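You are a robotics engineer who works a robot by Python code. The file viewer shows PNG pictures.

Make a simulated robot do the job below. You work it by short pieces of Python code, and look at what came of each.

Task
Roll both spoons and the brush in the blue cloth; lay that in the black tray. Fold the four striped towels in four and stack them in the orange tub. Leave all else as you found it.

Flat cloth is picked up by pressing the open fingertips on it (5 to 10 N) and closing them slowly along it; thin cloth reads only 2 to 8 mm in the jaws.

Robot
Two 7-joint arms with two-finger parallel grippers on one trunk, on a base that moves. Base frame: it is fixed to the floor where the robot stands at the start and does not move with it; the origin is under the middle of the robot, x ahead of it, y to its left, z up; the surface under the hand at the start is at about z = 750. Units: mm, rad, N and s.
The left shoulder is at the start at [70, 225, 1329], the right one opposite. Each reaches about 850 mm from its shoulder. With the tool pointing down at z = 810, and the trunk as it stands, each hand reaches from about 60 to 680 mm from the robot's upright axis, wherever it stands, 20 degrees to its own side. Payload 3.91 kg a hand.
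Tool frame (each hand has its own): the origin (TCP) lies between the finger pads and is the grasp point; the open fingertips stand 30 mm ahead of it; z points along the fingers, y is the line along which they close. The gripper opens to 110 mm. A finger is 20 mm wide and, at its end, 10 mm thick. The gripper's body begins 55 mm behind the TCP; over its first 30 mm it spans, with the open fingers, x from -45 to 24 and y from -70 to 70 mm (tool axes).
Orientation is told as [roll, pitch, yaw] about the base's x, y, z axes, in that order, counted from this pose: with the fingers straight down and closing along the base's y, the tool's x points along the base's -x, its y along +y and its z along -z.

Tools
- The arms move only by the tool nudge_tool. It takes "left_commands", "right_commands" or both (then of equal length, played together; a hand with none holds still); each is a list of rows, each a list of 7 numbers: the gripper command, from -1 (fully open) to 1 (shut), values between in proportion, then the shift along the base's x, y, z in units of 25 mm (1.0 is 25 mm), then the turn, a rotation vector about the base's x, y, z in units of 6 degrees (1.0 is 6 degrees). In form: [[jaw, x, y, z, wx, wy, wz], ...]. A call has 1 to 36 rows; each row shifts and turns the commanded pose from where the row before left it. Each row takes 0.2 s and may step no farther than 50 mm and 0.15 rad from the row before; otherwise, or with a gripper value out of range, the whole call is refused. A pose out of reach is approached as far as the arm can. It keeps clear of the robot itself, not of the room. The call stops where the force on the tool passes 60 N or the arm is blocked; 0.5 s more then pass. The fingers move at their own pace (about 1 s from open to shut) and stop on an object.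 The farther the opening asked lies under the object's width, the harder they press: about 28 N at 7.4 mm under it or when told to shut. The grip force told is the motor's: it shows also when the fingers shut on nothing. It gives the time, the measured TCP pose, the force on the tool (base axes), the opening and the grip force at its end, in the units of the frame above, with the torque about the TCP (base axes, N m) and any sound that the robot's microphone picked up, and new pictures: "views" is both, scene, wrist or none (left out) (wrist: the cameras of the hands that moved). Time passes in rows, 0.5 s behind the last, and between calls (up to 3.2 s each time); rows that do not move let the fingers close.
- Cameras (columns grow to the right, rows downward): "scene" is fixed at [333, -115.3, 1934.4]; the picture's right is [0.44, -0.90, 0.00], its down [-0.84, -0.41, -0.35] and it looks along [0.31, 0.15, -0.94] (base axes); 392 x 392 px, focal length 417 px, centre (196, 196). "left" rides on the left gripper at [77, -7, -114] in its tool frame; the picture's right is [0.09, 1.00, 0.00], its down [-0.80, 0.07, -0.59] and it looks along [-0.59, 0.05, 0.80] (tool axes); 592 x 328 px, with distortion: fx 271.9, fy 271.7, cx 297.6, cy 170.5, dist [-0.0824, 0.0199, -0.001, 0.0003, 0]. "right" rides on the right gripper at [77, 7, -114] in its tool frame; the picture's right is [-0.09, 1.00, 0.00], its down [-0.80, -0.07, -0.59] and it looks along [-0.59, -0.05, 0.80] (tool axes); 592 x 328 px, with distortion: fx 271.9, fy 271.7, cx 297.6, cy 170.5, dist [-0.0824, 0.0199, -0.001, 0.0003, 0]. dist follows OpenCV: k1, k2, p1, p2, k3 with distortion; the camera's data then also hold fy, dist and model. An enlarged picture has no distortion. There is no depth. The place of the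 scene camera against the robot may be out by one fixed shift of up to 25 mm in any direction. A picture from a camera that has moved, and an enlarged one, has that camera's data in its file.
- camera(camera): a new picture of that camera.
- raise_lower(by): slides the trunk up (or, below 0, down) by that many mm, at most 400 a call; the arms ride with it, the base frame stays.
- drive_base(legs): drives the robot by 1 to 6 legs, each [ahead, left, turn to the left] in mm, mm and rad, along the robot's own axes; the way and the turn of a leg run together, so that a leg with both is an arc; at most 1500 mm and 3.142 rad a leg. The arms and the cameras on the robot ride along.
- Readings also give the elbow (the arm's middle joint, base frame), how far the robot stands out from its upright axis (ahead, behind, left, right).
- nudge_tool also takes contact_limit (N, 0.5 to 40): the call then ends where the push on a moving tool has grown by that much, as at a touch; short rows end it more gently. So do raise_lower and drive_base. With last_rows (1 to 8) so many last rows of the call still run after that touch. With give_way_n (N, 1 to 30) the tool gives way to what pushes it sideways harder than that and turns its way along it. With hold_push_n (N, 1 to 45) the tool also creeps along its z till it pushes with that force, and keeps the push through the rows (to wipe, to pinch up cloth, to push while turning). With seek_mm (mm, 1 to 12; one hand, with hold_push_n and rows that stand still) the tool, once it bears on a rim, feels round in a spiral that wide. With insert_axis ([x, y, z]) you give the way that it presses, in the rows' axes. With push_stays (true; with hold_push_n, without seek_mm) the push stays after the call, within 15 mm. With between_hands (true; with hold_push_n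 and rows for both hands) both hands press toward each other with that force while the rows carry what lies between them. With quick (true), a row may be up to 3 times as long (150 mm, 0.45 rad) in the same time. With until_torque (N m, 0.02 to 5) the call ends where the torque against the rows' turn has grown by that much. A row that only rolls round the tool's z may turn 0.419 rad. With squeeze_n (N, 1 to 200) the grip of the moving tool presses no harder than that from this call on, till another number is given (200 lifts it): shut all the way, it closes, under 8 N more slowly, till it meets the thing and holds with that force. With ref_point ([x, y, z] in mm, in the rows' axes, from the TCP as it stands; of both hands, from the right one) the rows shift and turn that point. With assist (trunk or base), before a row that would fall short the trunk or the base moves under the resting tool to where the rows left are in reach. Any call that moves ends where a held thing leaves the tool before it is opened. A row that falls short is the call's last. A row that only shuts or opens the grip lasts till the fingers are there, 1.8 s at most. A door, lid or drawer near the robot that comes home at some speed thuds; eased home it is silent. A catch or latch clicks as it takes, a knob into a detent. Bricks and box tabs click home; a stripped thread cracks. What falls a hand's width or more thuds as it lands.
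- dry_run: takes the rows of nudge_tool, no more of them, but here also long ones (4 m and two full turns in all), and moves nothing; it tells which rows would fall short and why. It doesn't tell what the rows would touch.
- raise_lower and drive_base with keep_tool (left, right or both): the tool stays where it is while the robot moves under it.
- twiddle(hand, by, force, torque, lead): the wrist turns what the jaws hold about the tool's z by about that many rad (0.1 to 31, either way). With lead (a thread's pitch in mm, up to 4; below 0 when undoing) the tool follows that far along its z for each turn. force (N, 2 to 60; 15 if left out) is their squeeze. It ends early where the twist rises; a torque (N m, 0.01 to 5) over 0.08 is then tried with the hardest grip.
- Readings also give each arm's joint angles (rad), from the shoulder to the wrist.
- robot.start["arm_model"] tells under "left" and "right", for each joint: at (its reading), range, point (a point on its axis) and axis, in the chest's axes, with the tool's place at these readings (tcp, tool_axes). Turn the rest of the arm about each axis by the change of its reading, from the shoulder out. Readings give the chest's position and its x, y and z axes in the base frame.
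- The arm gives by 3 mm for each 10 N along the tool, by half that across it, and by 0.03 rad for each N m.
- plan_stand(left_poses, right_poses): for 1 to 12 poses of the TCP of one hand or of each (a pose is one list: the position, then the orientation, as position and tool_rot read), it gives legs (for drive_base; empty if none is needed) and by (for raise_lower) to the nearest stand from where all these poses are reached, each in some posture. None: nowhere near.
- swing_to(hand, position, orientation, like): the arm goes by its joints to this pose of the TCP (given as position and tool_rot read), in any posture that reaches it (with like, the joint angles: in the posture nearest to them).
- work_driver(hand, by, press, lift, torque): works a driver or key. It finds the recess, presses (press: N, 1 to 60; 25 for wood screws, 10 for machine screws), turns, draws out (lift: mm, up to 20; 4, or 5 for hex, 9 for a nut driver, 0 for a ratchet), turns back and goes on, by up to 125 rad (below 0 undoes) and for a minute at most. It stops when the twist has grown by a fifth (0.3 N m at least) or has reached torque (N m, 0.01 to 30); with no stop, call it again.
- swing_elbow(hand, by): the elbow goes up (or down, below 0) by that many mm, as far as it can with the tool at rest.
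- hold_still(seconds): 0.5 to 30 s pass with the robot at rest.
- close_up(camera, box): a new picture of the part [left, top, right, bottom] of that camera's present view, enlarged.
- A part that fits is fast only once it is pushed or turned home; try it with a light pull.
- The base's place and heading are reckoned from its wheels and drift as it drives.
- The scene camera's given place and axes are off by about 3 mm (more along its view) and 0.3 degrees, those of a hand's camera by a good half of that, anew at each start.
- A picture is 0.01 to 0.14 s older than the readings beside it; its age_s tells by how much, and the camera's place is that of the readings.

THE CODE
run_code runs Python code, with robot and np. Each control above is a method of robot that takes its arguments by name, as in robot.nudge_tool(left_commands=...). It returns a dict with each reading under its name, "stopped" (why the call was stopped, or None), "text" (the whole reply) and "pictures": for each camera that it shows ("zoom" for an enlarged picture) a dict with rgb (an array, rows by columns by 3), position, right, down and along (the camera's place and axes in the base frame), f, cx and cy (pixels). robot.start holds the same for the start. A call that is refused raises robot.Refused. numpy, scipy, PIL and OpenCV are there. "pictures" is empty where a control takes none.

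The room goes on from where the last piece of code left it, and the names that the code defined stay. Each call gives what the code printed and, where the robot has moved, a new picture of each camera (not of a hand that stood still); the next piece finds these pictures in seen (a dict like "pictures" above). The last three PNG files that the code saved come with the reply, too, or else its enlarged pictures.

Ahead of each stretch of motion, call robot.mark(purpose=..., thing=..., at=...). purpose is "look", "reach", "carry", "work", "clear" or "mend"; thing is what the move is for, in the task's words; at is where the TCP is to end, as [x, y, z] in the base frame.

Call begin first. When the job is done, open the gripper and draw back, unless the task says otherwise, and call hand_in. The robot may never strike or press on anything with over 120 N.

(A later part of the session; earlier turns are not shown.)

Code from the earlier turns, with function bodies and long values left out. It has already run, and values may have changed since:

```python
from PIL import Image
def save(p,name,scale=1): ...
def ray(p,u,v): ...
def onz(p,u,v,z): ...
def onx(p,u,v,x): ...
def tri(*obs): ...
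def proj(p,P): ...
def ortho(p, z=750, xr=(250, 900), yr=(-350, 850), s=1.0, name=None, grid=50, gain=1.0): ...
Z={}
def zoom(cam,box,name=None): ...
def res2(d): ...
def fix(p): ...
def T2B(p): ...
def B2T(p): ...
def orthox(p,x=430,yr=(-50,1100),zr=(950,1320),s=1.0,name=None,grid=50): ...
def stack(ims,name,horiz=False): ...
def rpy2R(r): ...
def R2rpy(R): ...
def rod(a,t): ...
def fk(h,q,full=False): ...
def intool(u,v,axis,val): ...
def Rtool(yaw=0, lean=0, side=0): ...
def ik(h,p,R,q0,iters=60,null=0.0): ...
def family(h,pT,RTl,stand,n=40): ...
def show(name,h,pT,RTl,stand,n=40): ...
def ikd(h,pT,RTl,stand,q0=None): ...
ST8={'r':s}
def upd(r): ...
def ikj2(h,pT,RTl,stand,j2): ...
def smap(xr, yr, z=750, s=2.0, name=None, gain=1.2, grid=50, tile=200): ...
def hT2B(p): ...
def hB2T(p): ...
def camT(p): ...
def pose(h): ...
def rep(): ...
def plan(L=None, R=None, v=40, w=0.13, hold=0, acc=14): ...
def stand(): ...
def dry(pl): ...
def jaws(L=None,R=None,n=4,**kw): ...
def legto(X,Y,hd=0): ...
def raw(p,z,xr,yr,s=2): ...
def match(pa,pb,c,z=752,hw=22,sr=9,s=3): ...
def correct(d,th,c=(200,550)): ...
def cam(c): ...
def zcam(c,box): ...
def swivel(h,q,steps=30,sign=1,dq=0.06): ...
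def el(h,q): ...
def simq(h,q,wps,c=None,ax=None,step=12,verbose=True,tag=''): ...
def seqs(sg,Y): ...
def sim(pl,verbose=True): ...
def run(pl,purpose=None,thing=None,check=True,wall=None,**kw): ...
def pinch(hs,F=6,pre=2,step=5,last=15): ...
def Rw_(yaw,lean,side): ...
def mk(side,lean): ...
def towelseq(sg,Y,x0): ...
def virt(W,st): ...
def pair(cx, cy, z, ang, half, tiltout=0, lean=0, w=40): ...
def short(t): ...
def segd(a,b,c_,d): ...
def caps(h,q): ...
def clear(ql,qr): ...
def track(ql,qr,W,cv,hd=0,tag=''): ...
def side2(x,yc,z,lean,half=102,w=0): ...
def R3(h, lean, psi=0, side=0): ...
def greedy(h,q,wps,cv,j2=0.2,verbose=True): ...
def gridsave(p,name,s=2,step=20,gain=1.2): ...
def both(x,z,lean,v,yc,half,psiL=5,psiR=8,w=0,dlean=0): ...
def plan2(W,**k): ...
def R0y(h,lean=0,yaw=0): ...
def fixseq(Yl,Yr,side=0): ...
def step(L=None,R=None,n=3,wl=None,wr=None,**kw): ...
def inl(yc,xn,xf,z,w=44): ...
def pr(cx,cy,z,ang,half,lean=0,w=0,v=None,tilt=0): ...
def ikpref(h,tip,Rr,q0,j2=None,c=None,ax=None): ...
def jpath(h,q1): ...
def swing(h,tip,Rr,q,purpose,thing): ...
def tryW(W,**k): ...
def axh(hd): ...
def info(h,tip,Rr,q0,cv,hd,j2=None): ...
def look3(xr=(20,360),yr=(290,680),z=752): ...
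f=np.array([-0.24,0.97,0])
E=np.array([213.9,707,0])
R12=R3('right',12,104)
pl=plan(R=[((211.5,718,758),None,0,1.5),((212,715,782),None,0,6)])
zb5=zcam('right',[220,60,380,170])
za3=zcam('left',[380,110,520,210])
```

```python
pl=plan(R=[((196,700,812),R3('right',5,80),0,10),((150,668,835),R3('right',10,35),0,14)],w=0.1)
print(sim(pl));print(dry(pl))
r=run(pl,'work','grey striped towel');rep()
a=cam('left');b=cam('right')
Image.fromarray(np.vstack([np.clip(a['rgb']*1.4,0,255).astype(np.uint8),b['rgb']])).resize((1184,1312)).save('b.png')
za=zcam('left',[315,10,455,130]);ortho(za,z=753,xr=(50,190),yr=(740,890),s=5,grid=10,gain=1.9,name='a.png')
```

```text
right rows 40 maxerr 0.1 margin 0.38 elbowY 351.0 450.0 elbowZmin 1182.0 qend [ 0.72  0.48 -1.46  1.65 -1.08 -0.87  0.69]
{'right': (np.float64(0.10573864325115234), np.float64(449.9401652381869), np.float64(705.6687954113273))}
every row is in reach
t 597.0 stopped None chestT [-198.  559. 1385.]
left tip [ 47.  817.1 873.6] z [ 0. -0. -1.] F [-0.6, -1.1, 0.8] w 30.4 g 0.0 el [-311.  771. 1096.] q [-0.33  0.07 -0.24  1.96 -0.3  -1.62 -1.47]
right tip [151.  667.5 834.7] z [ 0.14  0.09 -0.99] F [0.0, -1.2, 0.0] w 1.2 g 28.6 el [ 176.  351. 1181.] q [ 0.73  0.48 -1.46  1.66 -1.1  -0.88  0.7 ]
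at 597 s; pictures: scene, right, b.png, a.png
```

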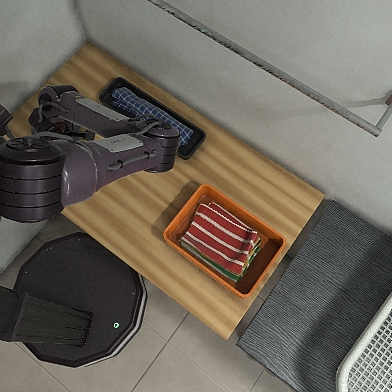

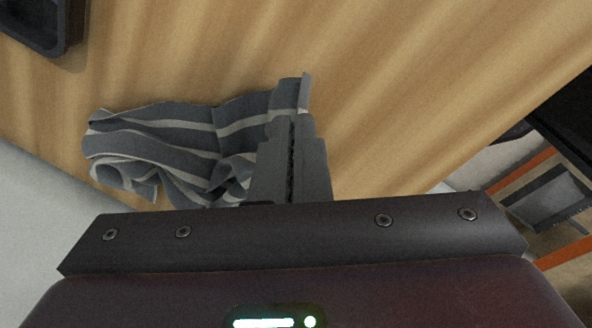

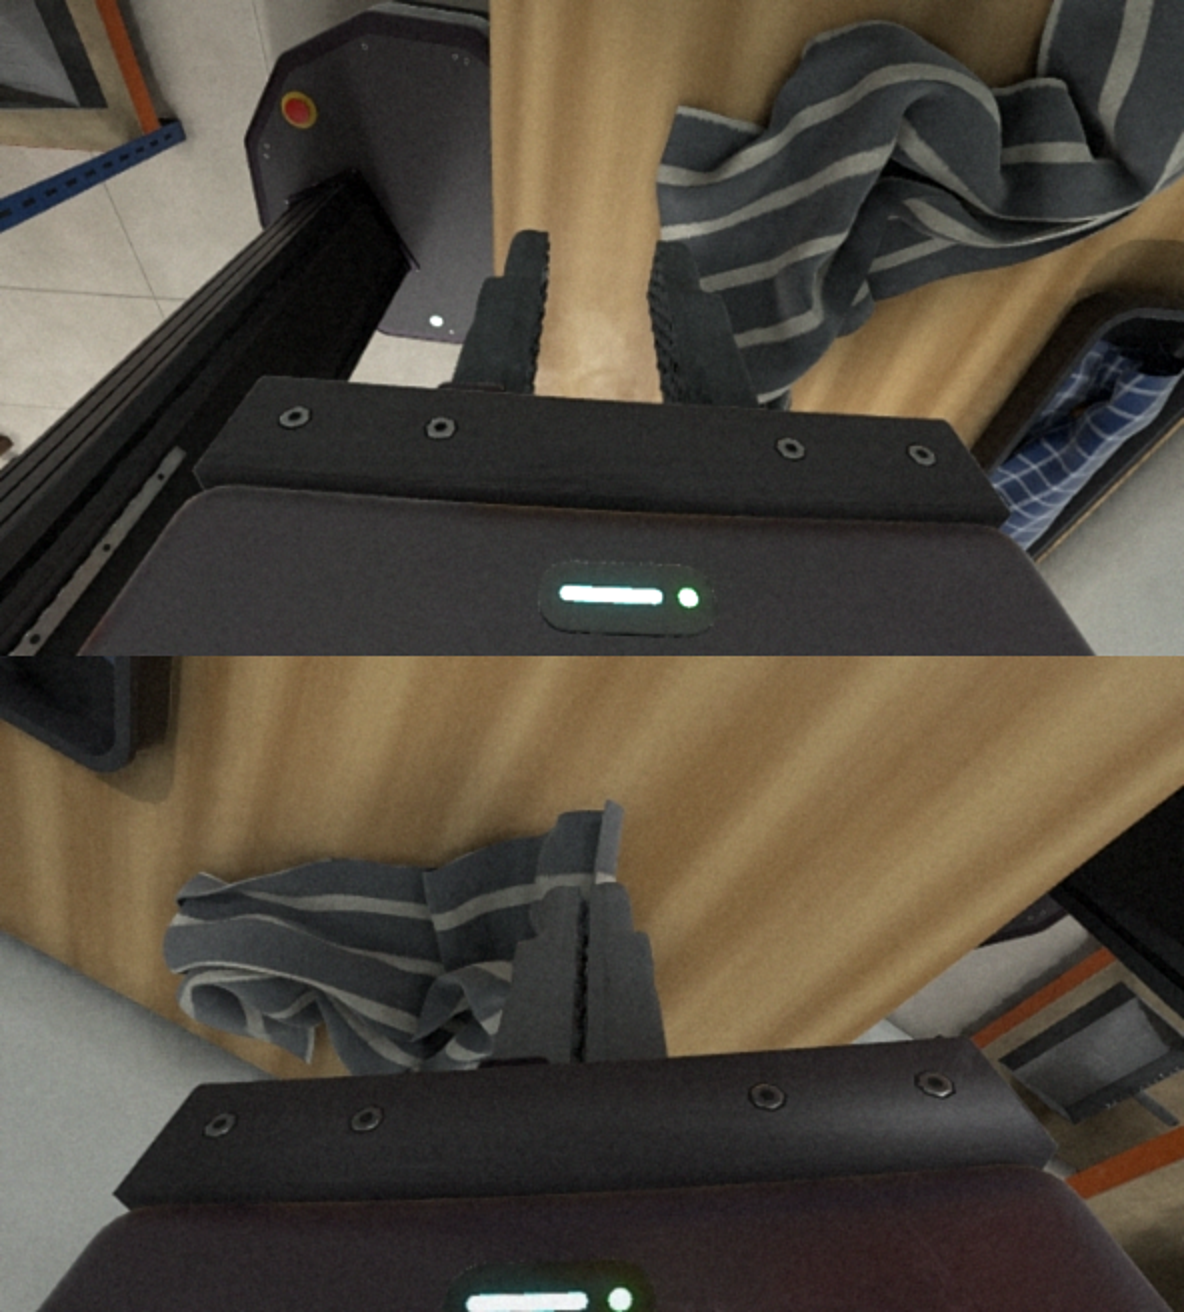

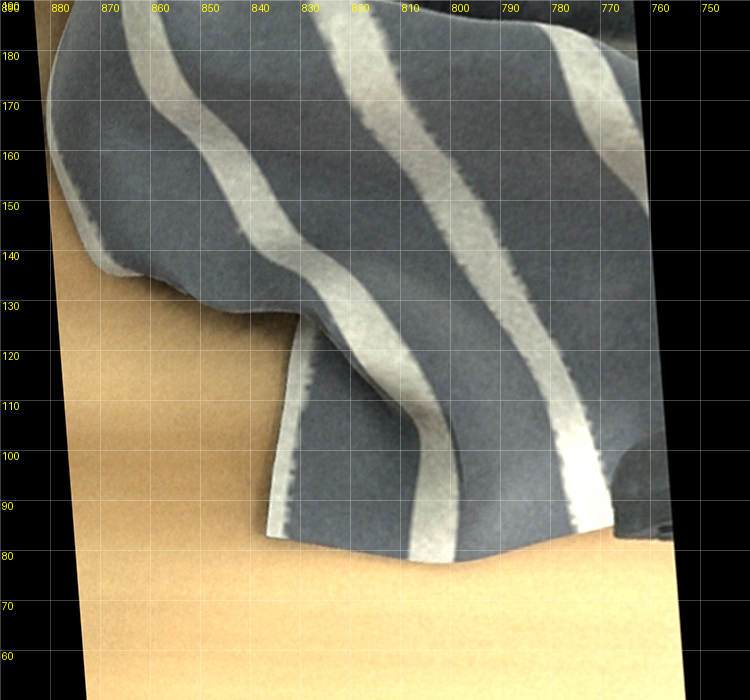

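```python
pl=plan(R=[((110,625,825),R3('right',14,25),0,14),((55,565,812),R3('right',20,18),0,14)],w=0.13)
print(sim(pl));print(dry(pl))
r=run(pl,'work','grey striped towel');rep()
a=cam('left');b=cam('right')
Image.fromarray(np.vstack([np.clip(a['rgb']*1.4,0,255).astype(np.uint8),b['rgb']])).resize((1184,1312)).save('b.png')
IA=ortho(a,z=753,xr=(0,340),yr=(560,920),s=2,grid=20,gain=1.7);IS=smap((0,340),(560,920),z=753,s=2,grid=20,gain=1.5)
Image.fromarray(np.hstack([np.array(IA),np.array(IS)])).save('a.png')
```

```text
right rows 11 maxerr 0.0 margin 0.37 elbowY 290.0 352.0 elbowZmin 1176.0 qend [ 0.74  0.66 -2.03  1.96 -0.34 -1.24  0.79]
{'right': (np.float64(0.046290341920450055), np.float64(351.9490822296757), np.float64(651.9461489887076))}
every row is in reach
t 599.7 stopped None chestT [-198.  558. 1385.]
left tip [ 47.1 816.8 873.6] z [ 0. -0. -1.] F [-0.5, -0.9, 0.7] w 30.4 g 0.0 el [-310.  771. 1096.] q [-0.33  0.07 -0.24  1.96 -0.3  -1.62 -1.47]
right tip [ 54.3 564.5 812.5] z [ 0.33  0.11 -0.94] F [0.5, -1.5, 0.2] w 1.2 g 28.4 el [ 176.  298. 1197.] q [ 0.75  0.66 -2.05  1.97 -0.31 -1.25  0.79]
at 600 s; pictures: scene, right, b.png, a.png
```

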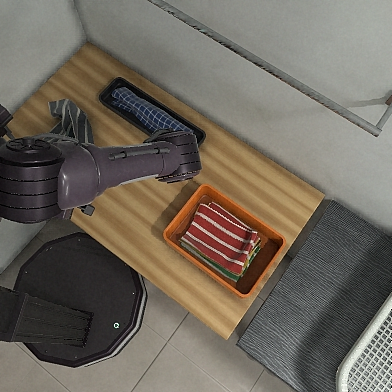

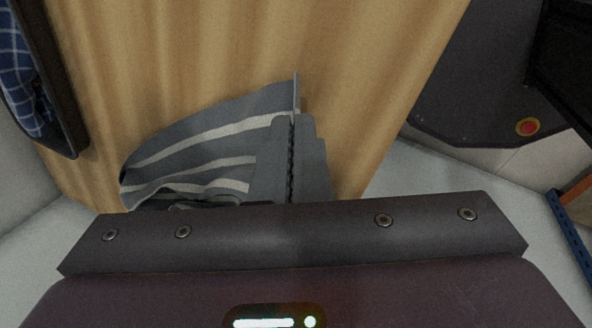

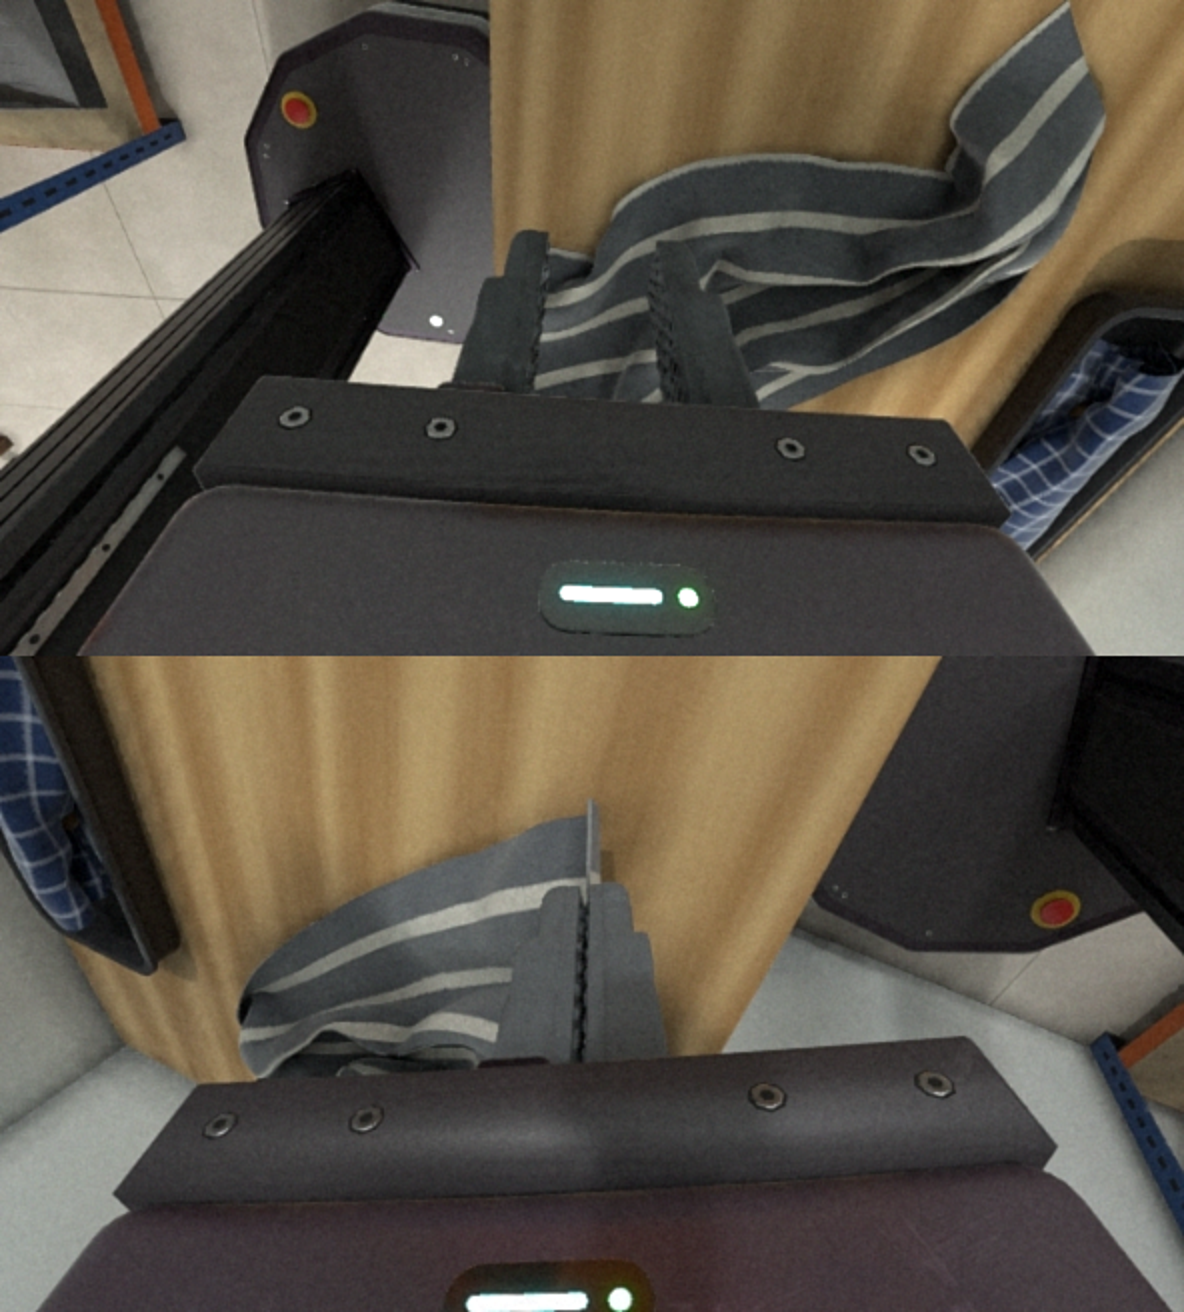

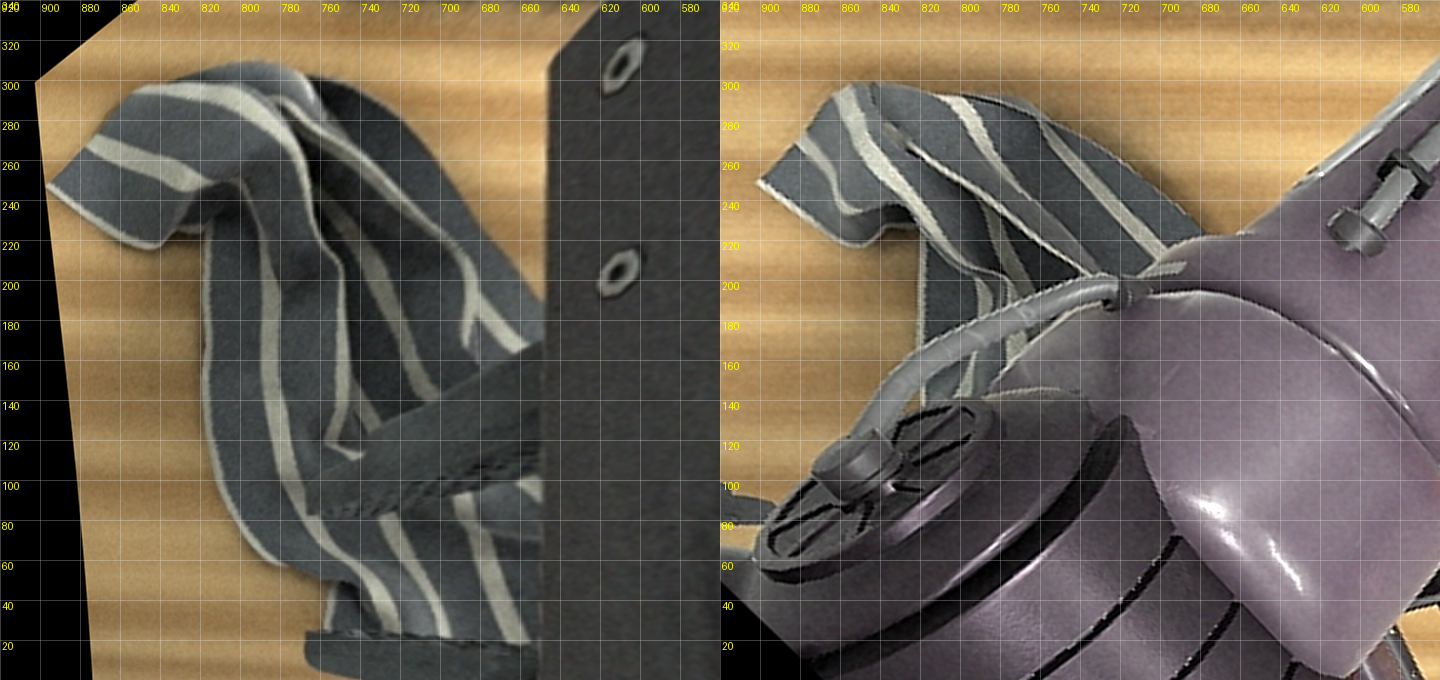

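```python
leg=legto(-398,482,0);print(leg)
robot.mark(purpose='reach',thing='grey striped towel',at=hT2B([47,817,903]).round().tolist())
r=upd(robot.drive_base(legs=[leg],keep_tool='both'));print(r['text'][:600]);rep()
a=cam('left');b=cam('right')
Image.fromarray(np.vstack([np.clip(a['rgb']*1.4,0,255).astype(np.uint8),b['rgb']])).resize((1184,1312)).save('b.png')
IA=ortho(a,z=753,xr=(-40,340),yr=(500,920),s=1.8,grid=20,gain=1.7);IS=smap((-40,340),(500,920),z=753,s=1.8,grid=20,gain=1.5)
Image.fromarray(np.hstack([np.array(IA),np.array(IS)])).save('a.png')
```

```text
[-209.51272649657267, -32.28107449828804, -0.43724088846738196]
time: 604.7
left_position: [617.8, 588.1, 903.1]
left_tool_rot: [0.002, -0.005, -1.791]
left_ft_force: [-1.5, -0.2, 0.5]
left_torque: [0.02, -0.27, 0.13]
left_gripper_width: 30.4
left_grip_force: 0.1
left_joint angles: [0.033, -0.017, 0.37, 1.625, -0.276, -1.649, -1.674]
left_elbow: [257.0, 553.0, 1087.0]
right_position: [562.2, 338.6, 840.0]
right_tool_rot: [-0.354, 0.0, 1.67]
right_ft_force: [-0.6, -0.6, 0.8]
right_torque: [0.01, 0.11, 0.08]
right_gripper_width: 1.2
right_grip_force: 28.0
right_joint angles: [0.84, 0.087, -1.627, 1.19, -0.735, -0.808, 0.407]
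right_elbow: [351.0, 64.0, 1184.0
t 604.7 stopped None chestT [-388.  484. 1386.]
left tip [ 54.  816.  873.1] z [ 0.   -0.01 -1.  ] F [-1.5, -0.2, 0.5] w 30.4 g 0.1 el [-293.  709. 1087.] q [ 0.03 -0.02  0.37  1.62 -0.28 -1.65 -1.67]
right tip [ 59.5 563.6 811.9] z [ 0.33  0.1  -0.94] F [-0.6, -0.6, 0.8] w 1.2 g 28.0 el [-102.  249. 1184.] q [ 0.84  0.09 -1.63  1.19 -0.74 -0.81  0.41]
at 605 s; pictures: scene, right, left, b.png, a.png
```

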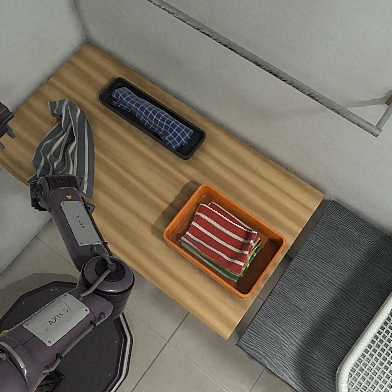

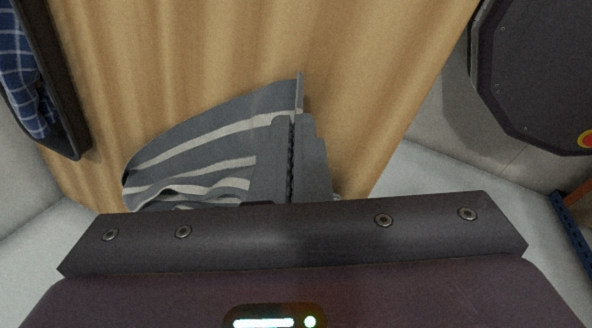

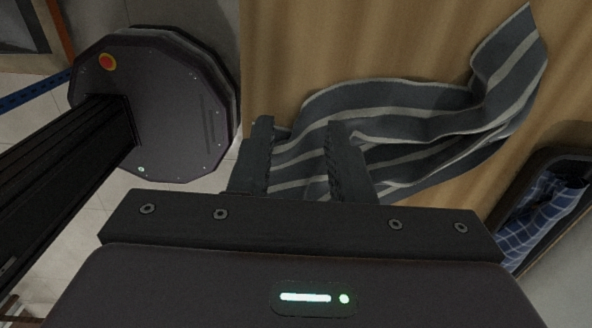

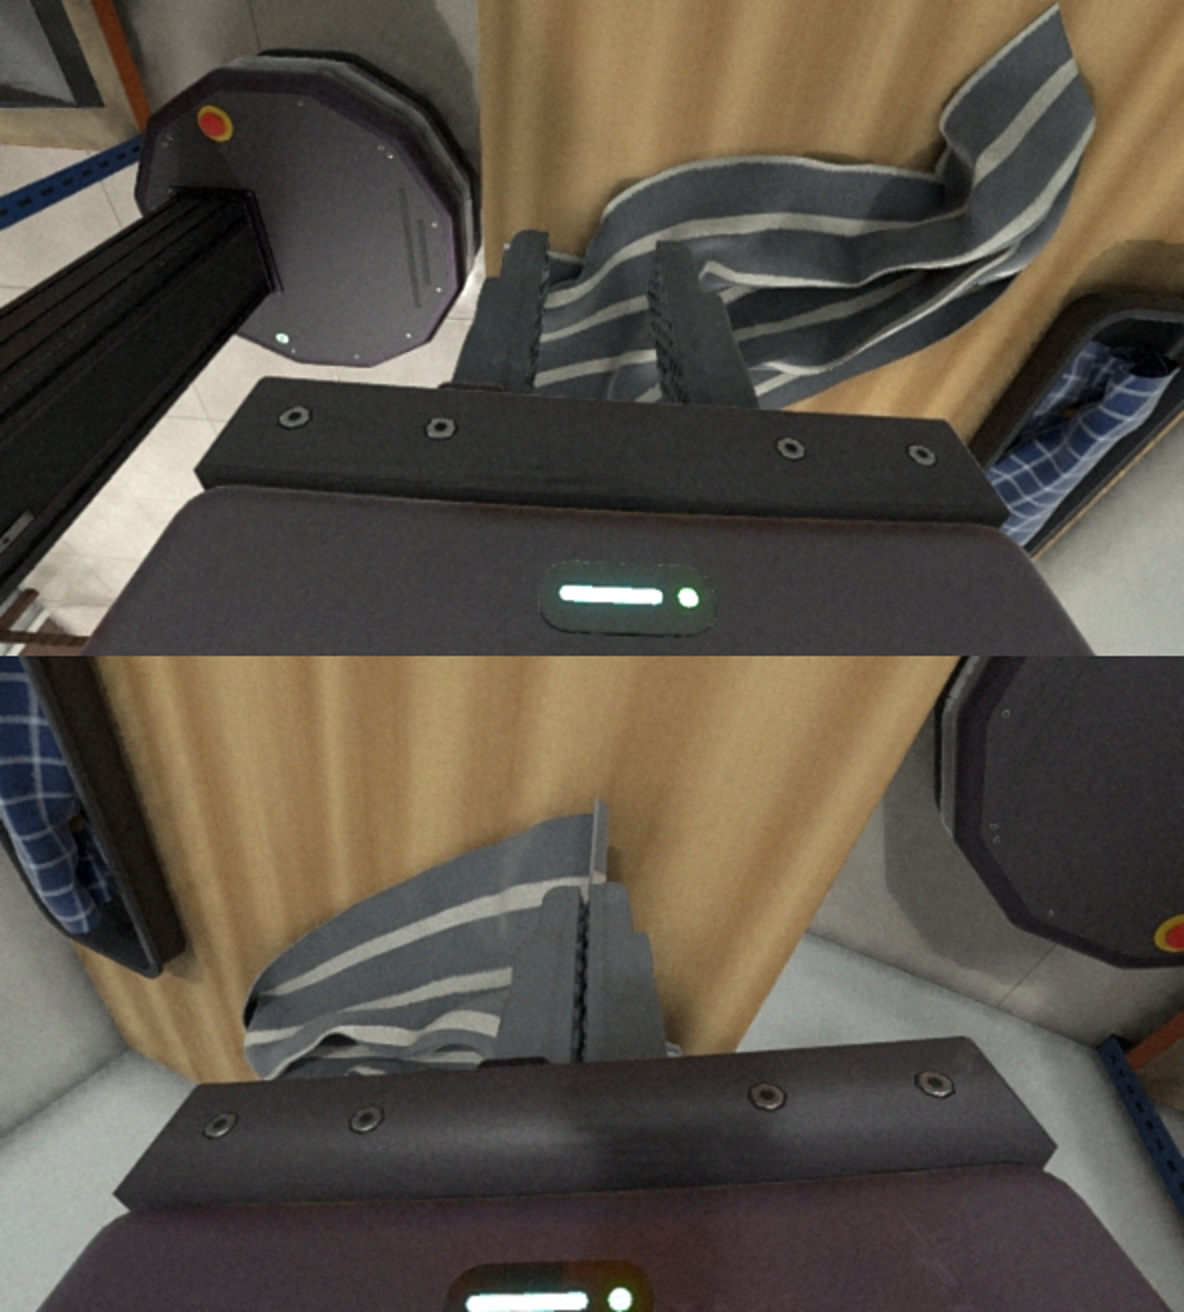

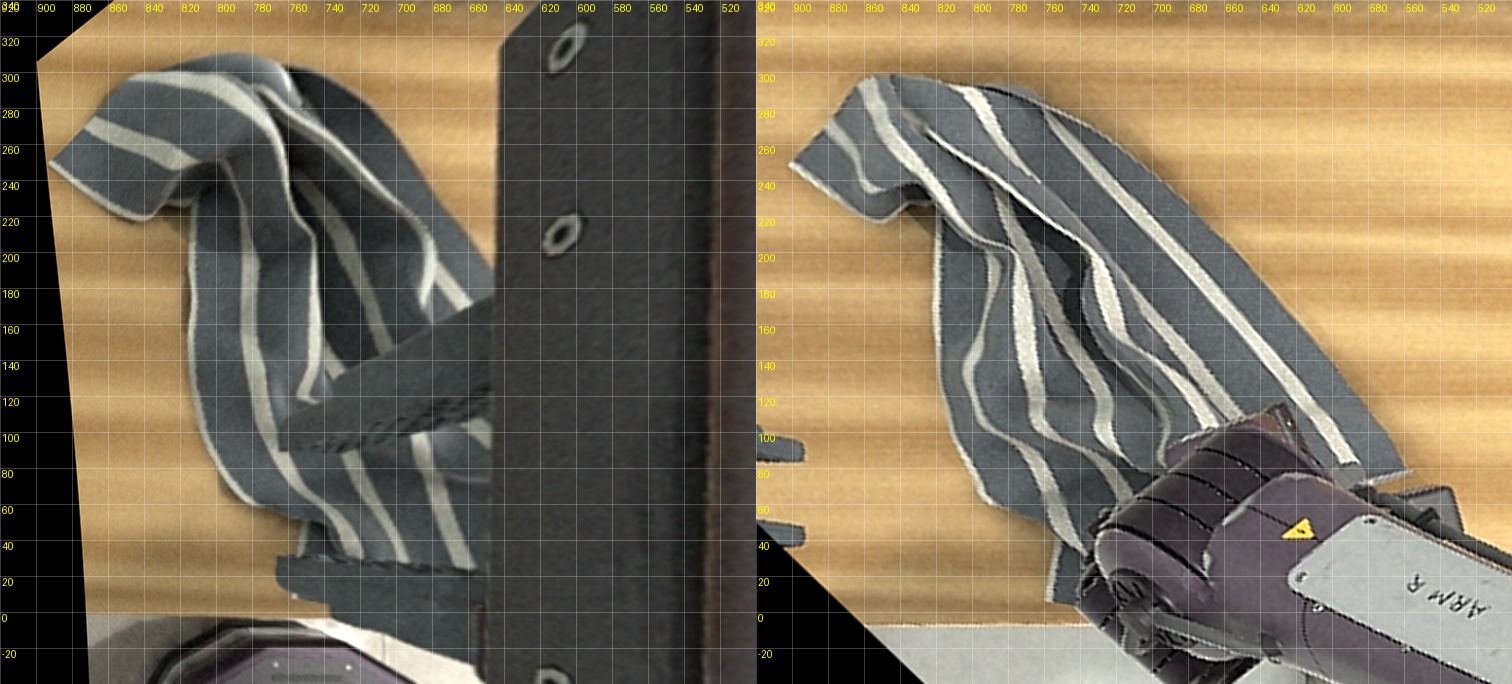

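```python
L=[((-25,775,835),R3('left',35,0),44,25),((-75,716,770),R3('left',70,0),44,20)]
Rr=[((35,550,810),R3('right',28,14),0,25),((12,536,805),R3('right',36,10),0,20)]
pl=plan(L=L,R=Rr);print(sim(pl));print(dry(pl))
r=run(pl,'reach','grey striped towel');rep()
a=cam('left');b=cam('right')
Image.fromarray(np.vstack([np.clip(a['rgb']*1.4,0,255).astype(np.uint8),b['rgb']])).resize((1184,1312)).save('b.png')
smap((-100,200),(480,840),z=750,s=2.8,grid=20,gain=1.5,name='a.png');Z['la']=a
```

```text
left rows 19 maxerr 0.1 margin 0.04 elbowY 612.0 712.0 elbowZmin 1085.0 qend [-0.58 -0.27  0.48  1.3  -0.58  0.46 -2.  ]
right rows 19 maxerr 0.4 margin 0.48 elbowY 217.0 252.0 elbowZmin 1182.0 qend [ 0.87  0.19 -2.01  1.45 -0.2  -1.07  0.48]
{'left': (np.float64(0.1013821402251377), np.float64(712.2733766467129), np.float64(816.9411883295486)), 'right': (np.float64(0.3964509536826122), np.float64(252.06816859811718), np.float64(546.6187734421587))}
every row is in reach
t 609.3 stopped None chestT [-391.  483. 1386.]
left tip [-75.2 715.7 771. ] z [ 0.94 -0.   -0.34] F [0.3, 1.5, -1.6] w 42.4 g 0.0 el [-487.  673. 1138.] q [-0.65 -0.13  0.23  1.34 -0.29  0.52 -1.77]
right tip [ 10.8 536.  805.8] z [ 0.58  0.11 -0.81] F [-1.5, -0.4, 1.5] w 1.2 g 28.0 el [-104.  216. 1187.] q [ 0.87  0.19 -2.02  1.46 -0.2  -1.07  0.48]
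at 610 s; pictures: scene, right, left, b.png, a.png
```

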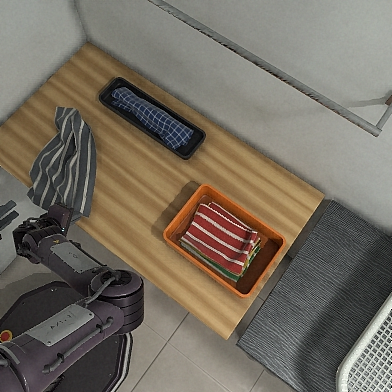

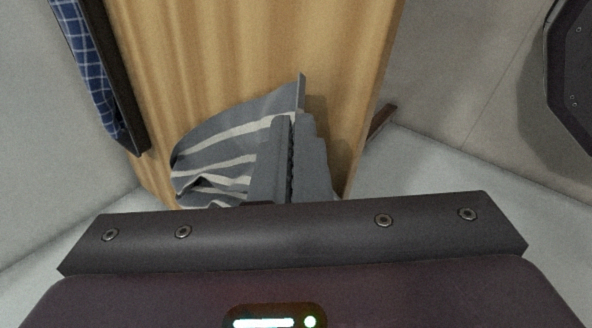

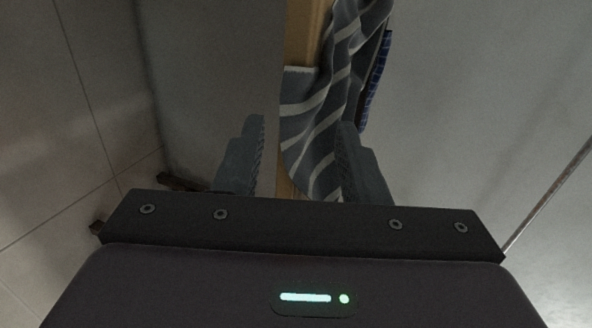

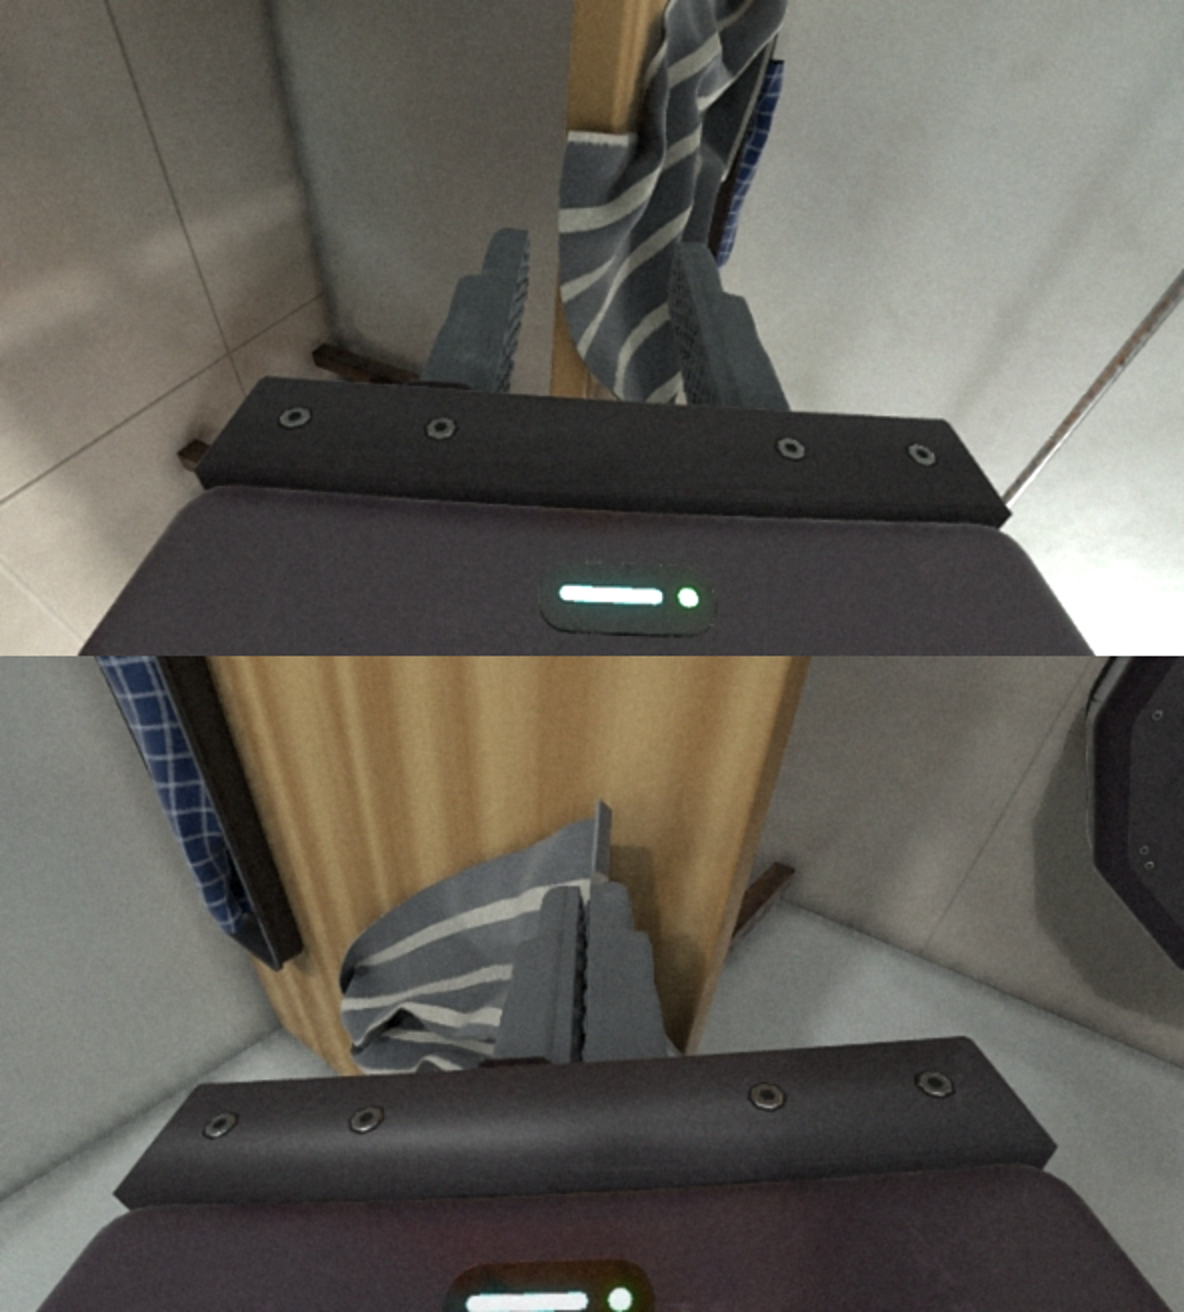

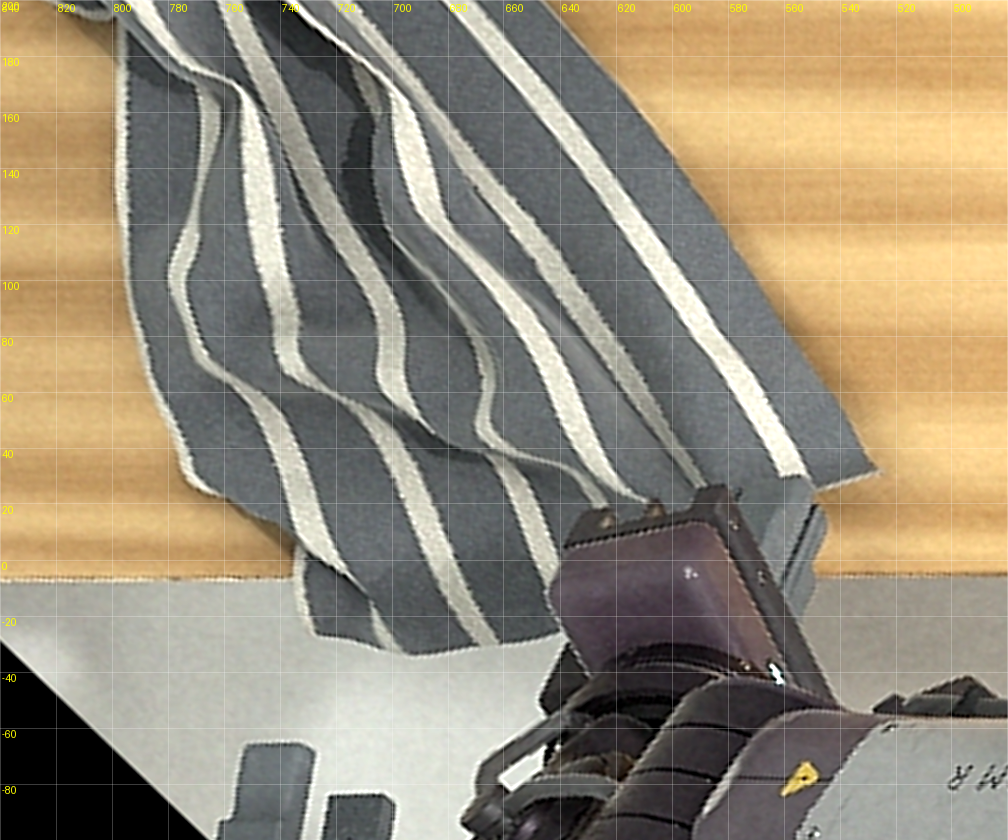

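```python
zs=ST8['zs'];zl=zcam('left',[240,50,360,190]);gridsave(zl,'a.png',gain=2.0);la=Z['la']
for (X,Y),(u,v) in (((-26,728),(284,65.5)),((-32,702),(279.5,110)),((-31,667),(280.5,146))):
    uv=proj(zs,np.array([[X,Y,750.]]))[0];print(tri((zs,*uv),(la,u,v)))
# table edge: top and bottom
for u,v in((312,20),(286,20),(277,180),(294,185)):
    o,d=ray(la,u,v);print([(o+d*(x-o[0])/d[0]).round(1) for x in(-6,-2)])
for ln in (85,95):
    pl=plan(L=[((-45,712,748),R3('left',ln,-3),44,12),((-12,712,748),None,44,6)]);sim(pl);print(dry(pl))
```

```text
(array([-25., 736., 738.]), [1.1, 1.1])
(array([-32.2, 706.1, 740.7]), [1.1, 1.1])
(array([-30.4, 671.6, 741.8]), [0.4, 0.4])
[array([ -6. , 767.2, 750.5]), array([ -2. , 766.7, 749.3])]
[array([ -6. , 764.7, 730.6]), array([ -2. , 764.1, 729. ])]
[array([ -6. , 613.5, 731. ]), array([ -2. , 610. , 729.4])]
[array([ -6. , 613.7, 750.1]), array([ -2. , 610.3, 748.9])]
left rows 13 maxerr 0.4 margin 0.27 elbowY 675.0 693.0 elbowZmin 1092.0 qend [-0.27 -0.06  0.19  0.76 -0.25  0.98 -1.81]
every row is in reach
left rows 18 maxerr 75.3 margin 0.0 elbowY 675.0 709.0 elbowZmin 1086.0 qend [-0.03 -0.02  0.06  0.31 -0.    1.38 -1.59]
every row is in reach
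at 610 s; pictures: scene, a.png
```

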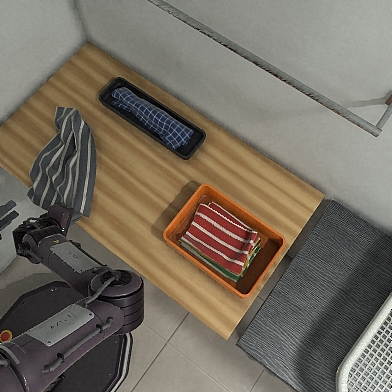

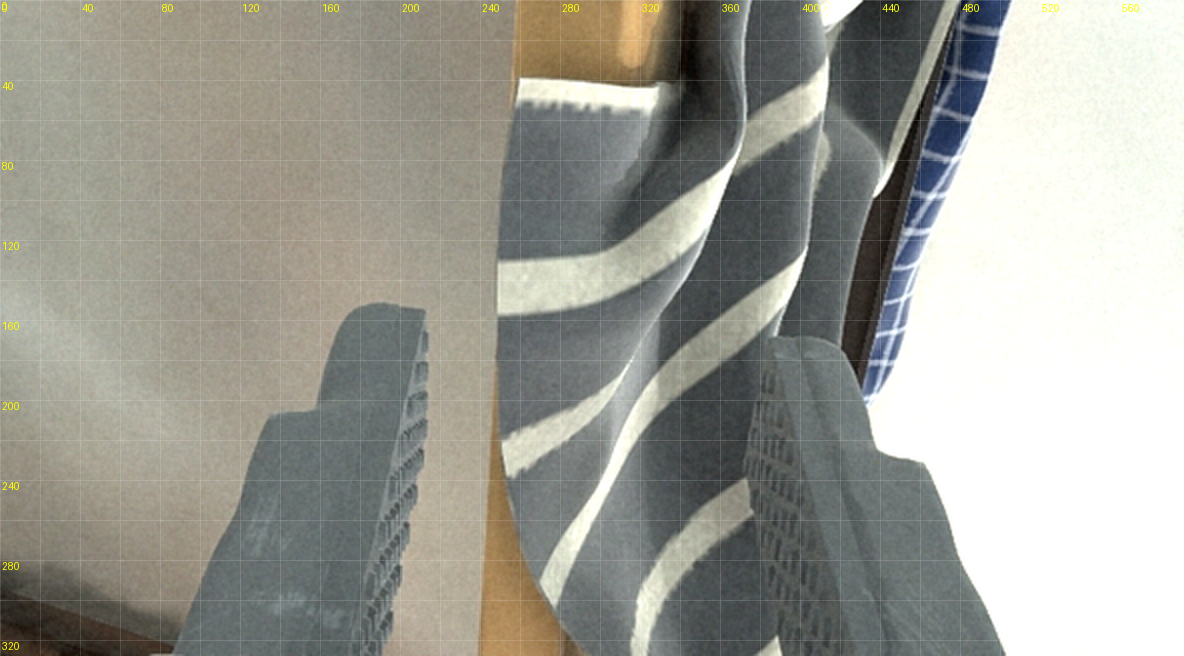

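```python
pl=plan(L=[((-48,714,752),R3('left',83,-3),40,14),((-12,714,750),None,40,7)]);sim(pl)
r=run(pl,'reach','grey striped towel')
jaws(L=[30,20,0,0,0]);rep()
zl=zcam('left',[240,60,360,190]);gridsave(zl,'a.png',gain=2.0)
```

```text
left rows 11 maxerr 0.4 margin 0.27 elbowY 675.0 689.0 elbowZmin 1095.0 qend [-0.31 -0.08  0.21  0.85 -0.26  0.9  -1.8 ]
t 618.8 stopped None chestT [-390.  483. 1386.]
left tip [-12.2 713.5 749.1] z [ 0.99  0.06 -0.12] F [1.3, 2.5, -2.4] w 2.0 g 10.4 el [-396.  688. 1096.] q [-0.32 -0.08  0.2   0.86 -0.24  0.9  -1.78]
right tip [ 11.4 535.6 805.5] z [ 0.58  0.11 -0.81] F [-1.6, -0.8, 1.1] w 1.2 g 28.6 el [-103.  215. 1187.] q [ 0.87  0.19 -2.02  1.46 -0.2  -1.07  0.48]
at 619 s; pictures: scene, left, a.png
```

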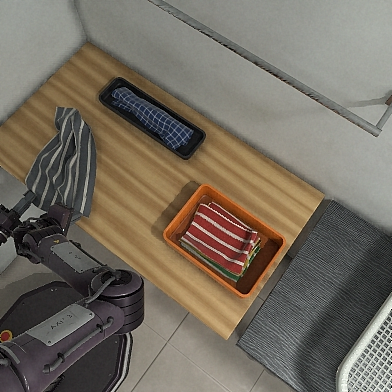

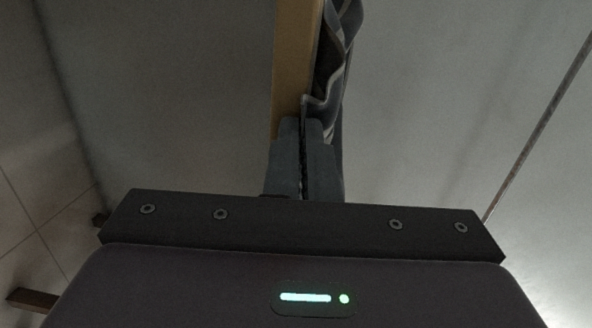

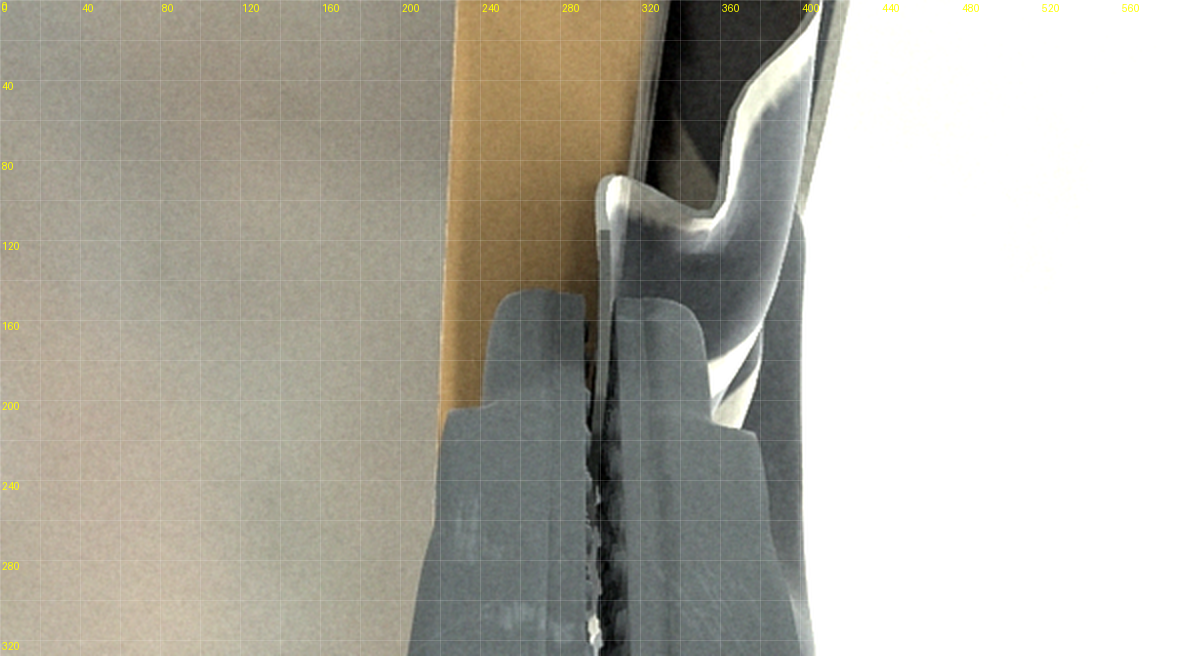

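```python
def two(x,z,lean,v,yc,half=104,psiL=2,psiR=6,dz=16,dx=0,lr=None):
    return ((x,yc+half,z),R3('left',lean,psiL),0,v),((x+dx,yc-half,z+dz),R3('right',lean if lr is None else lr,psiR),0,v)
W=[(((-12,712,785),R3('left',80,-3),0,10),((10,525,825),R3('right',42,10),0,10)),two(30,900,76,26,570,lr=55,psiL=0),two(70,1040,76,28,520,lr=68),two(86,1150,79,16,498,lr=76)]
pl=plan2(W);print(sim(pl));print(dry(pl))
qr=np.array(ST8['r']['right_joint angles']);c,ax=stand()
for q in swivel('right',qr,steps=45,sign=-1,dq=0.08)[::4]:
    e=ax@fk('right',q,True)[2][3]+c;q2,o=simq('right',q,[w[1][:2] for w in W],verbose=False);print(e.round(),q.round(2),'->',q2.round(2),round(max(x[0] for x in o),1),round(min(x[1] for x in o),2))
```

```text
left rows 23 maxerr 0.3 margin 0.0 elbowY 587.0 689.0 elbowZmin 1095.0 qend [-0.71 -0.4  -0.3   2.37  0.05 -0.33 -2.09]
right rows 23 maxerr 0.2 margin 0.0 elbowY 142.0 217.0 elbowZmin 1188.0 qend [ 2.01  0.43 -2.55  2.39 -0.1  -1.53  0.93]
{'left': (np.float64(0.3252695239807752), np.float64(689.2047548284935), np.float64(711.3883289207847)), 'right': (np.float64(0.2496724693823667), np.float64(216.75541671447883), np.float64(518.1150569264937))}
every row is in reach
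[-110.  213. 1183.] [ 0.84  0.21 -1.99  1.46 -0.16 -1.08  0.42] -> [ 2.02  0.42 -2.56  2.39 -0.08 -1.53  0.92] 0.4 0.0
[-132.  201. 1165.] [ 0.74  0.25 -1.9   1.47 -0.   -1.09  0.17] -> [ 2.02  0.42 -2.56  2.39 -0.08 -1.53  0.92] 0.3 0.0
[-156.  194. 1148.] [ 0.64  0.27 -1.8   1.46  0.15 -1.08 -0.06] -> [ 1.65  0.58 -2.57  2.3   1.47 -1.23 -0.73] 41.8 0.0
[-182.  192. 1131.] [ 0.53  0.28 -1.69  1.46  0.29 -1.06 -0.3 ] -> [ 1.65  0.58 -2.57  2.3   1.47 -1.23 -0.73] 41.8 0.0
[-211.  196. 1116.] [ 0.41  0.27 -1.57  1.44  0.42 -1.02 -0.54] -> [ 0.6   0.7  -1.59  2.31  1.47 -0.84 -1.53] 0.4 0.0
[-243.  205. 1103.] [ 0.28  0.24 -1.44  1.43  0.53 -0.96 -0.77] -> [ 0.6   0.7  -1.59  2.31  1.47 -0.84 -1.53] 0.2 0.0
[-277.  219. 1093.] [ 0.15  0.19 -1.28  1.42  0.6  -0.89 -0.99] -> [ 0.36  0.67 -1.34  2.33  1.31 -0.76 -1.59] 0.4 0.16
[-311.  240. 1087.] [ 0.02  0.12 -1.12  1.41  0.65 -0.81 -1.2 ] -> [ 0.12  0.59 -1.1   2.34  1.14 -0.69 -1.66] 0.3 0.17
[-344.  267. 1086.] [-0.1   0.02 -0.96  1.41  0.66 -0.72 -1.41] -> [-0.1   0.45 -0.89  2.36  0.96 -0.63 -1.75] 0.3 0.16
[-373.  300. 1092.] [-0.21 -0.09 -0.79  1.41  0.65 -0.63 -1.61] -> [-0.27  0.28 -0.73  2.37  0.77 -0.57 -1.84] 0.3 0.14
[-397.  337. 1105.] [-0.3  -0.22 -0.63  1.42  0.6  -0.53 -1.81] -> [-0.42  0.08 -0.6   2.38  0.58 -0.53 -1.95] 0.4 0.14
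[-413.  376. 1124.] [-0.38 -0.37 -0.48  1.43  0.54 -0.45 -2.  ] -> [-0.54 -0.13 -0.5   2.38  0.39 -0.49 -2.05] 0.3 0.05
at 619 s; pictures: scene
```

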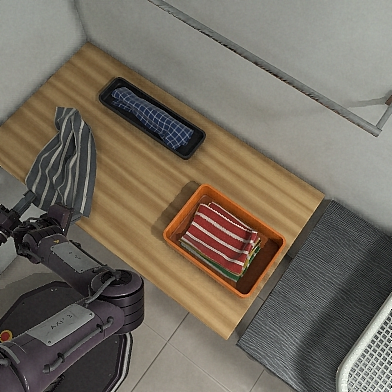

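```python
robot.mark(purpose='work',thing='grey striped towel',at=hT2B([60,390,1170]).round().tolist())
r=upd(robot.swing_elbow(hand='right',by=-97));rep()
pl=plan2(W);print(sim(pl));print(dry(pl))
ql=np.array(ST8['r']['left_joint angles'])
for sg in(1,-1):
  for q in swivel('left',ql,steps=16,sign=sg,dq=0.08)[::4]:
    e=ax@fk('left',q,True)[2][3]+c;q2,o=simq('left',q,[w[0][:2] for w in W],verbose=False);print(sg,e.round(),q.round(2),'->',q2.round(2),round(max(x[0] for x in o),1),round(min(x[1] for x in o),2))
```

```text
t 620.8 stopped None chestT [-391.  483. 1386.]
left tip [-12.2 713.5 749. ] z [ 0.99  0.06 -0.12] F [1.1, 1.7, -2.4] w 2.0 g 11.0 el [-396.  688. 1095.] q [-0.32 -0.08  0.2   0.86 -0.24  0.9  -1.78]
right tip [ 11.4 535.8 805.1] z [ 0.58  0.11 -0.81] F [-1.0, -1.7, 1.5] w 1.2 g 27.4 el [-271.  217. 1093.] q [ 0.16  0.2  -1.3   1.42  0.59 -0.9  -0.97]
left rows 23 maxerr 0.3 margin 0.0 elbowY 587.0 689.0 elbowZmin 1095.0 qend [-0.71 -0.4  -0.3   2.37  0.06 -0.34 -2.09]
right rows 23 maxerr 0.3 margin 0.14 elbowY 83.0 219.0 elbowZmin 1093.0 qend [ 0.39  0.68 -1.37  2.33  1.32 -0.78 -1.58]
{'left': (np.float64(0.3258419258435229), np.float64(689.2721019753644), np.float64(711.4045702078195)), 'right': (np.float64(0.29391770275506784), np.float64(219.14111708274487), np.float64(518.3314816579754))}
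every row is in reach
1 [-399.  691. 1096.] [-0.32 -0.07  0.16  0.86 -0.18  0.9  -1.74] -> [-0.71 -0.4  -0.3   2.37  0.06 -0.34 -2.09] 0.4 0.0
1 [-401.  700. 1096.] [-0.33 -0.03  0.03  0.87  0.04  0.91 -1.55] -> [-0.65 -0.23 -0.36  2.37  0.22 -0.34 -2.01] 0.3 0.15
1 [-398.  708. 1095.] [-0.32  0.01 -0.1   0.85  0.26  0.9  -1.37] -> [-0.57 -0.03 -0.44  2.36  0.4  -0.36 -1.92] 0.4 0.15
1 [-391.  715. 1093.] [-0.29  0.04 -0.23  0.81  0.48  0.88 -1.19] -> [-0.48  0.15 -0.54  2.36  0.57 -0.39 -1.84] 0.4 0.16
-1 [-397.  687. 1095.] [-0.31 -0.09  0.23  0.85 -0.29  0.9  -1.83] -> [-0.71 -0.4  -0.3   2.37  0.06 -0.34 -2.09] 0.4 0.0
-1 [-388.  681. 1094.] [-0.28 -0.11  0.37  0.8  -0.51  0.87 -2.01] -> [-0.71 -0.4  -0.3   2.37  0.06 -0.34 -2.09] 0.4 0.0
-1 [-375.  678. 1091.] [-0.23 -0.13  0.5   0.73 -0.71  0.84 -2.2 ] -> [-0.71 -0.4  -0.3   2.37  0.06 -0.34 -2.09] 0.4 0.0
-1 [-360.  680. 1089.] [-0.18 -0.13  0.64  0.63 -0.9   0.78 -2.38] -> [-0.71 -0.4  -0.3   2.37  0.06 -0.34 -2.09] 0.4 0.0
at 621 s; pictures: scene
```

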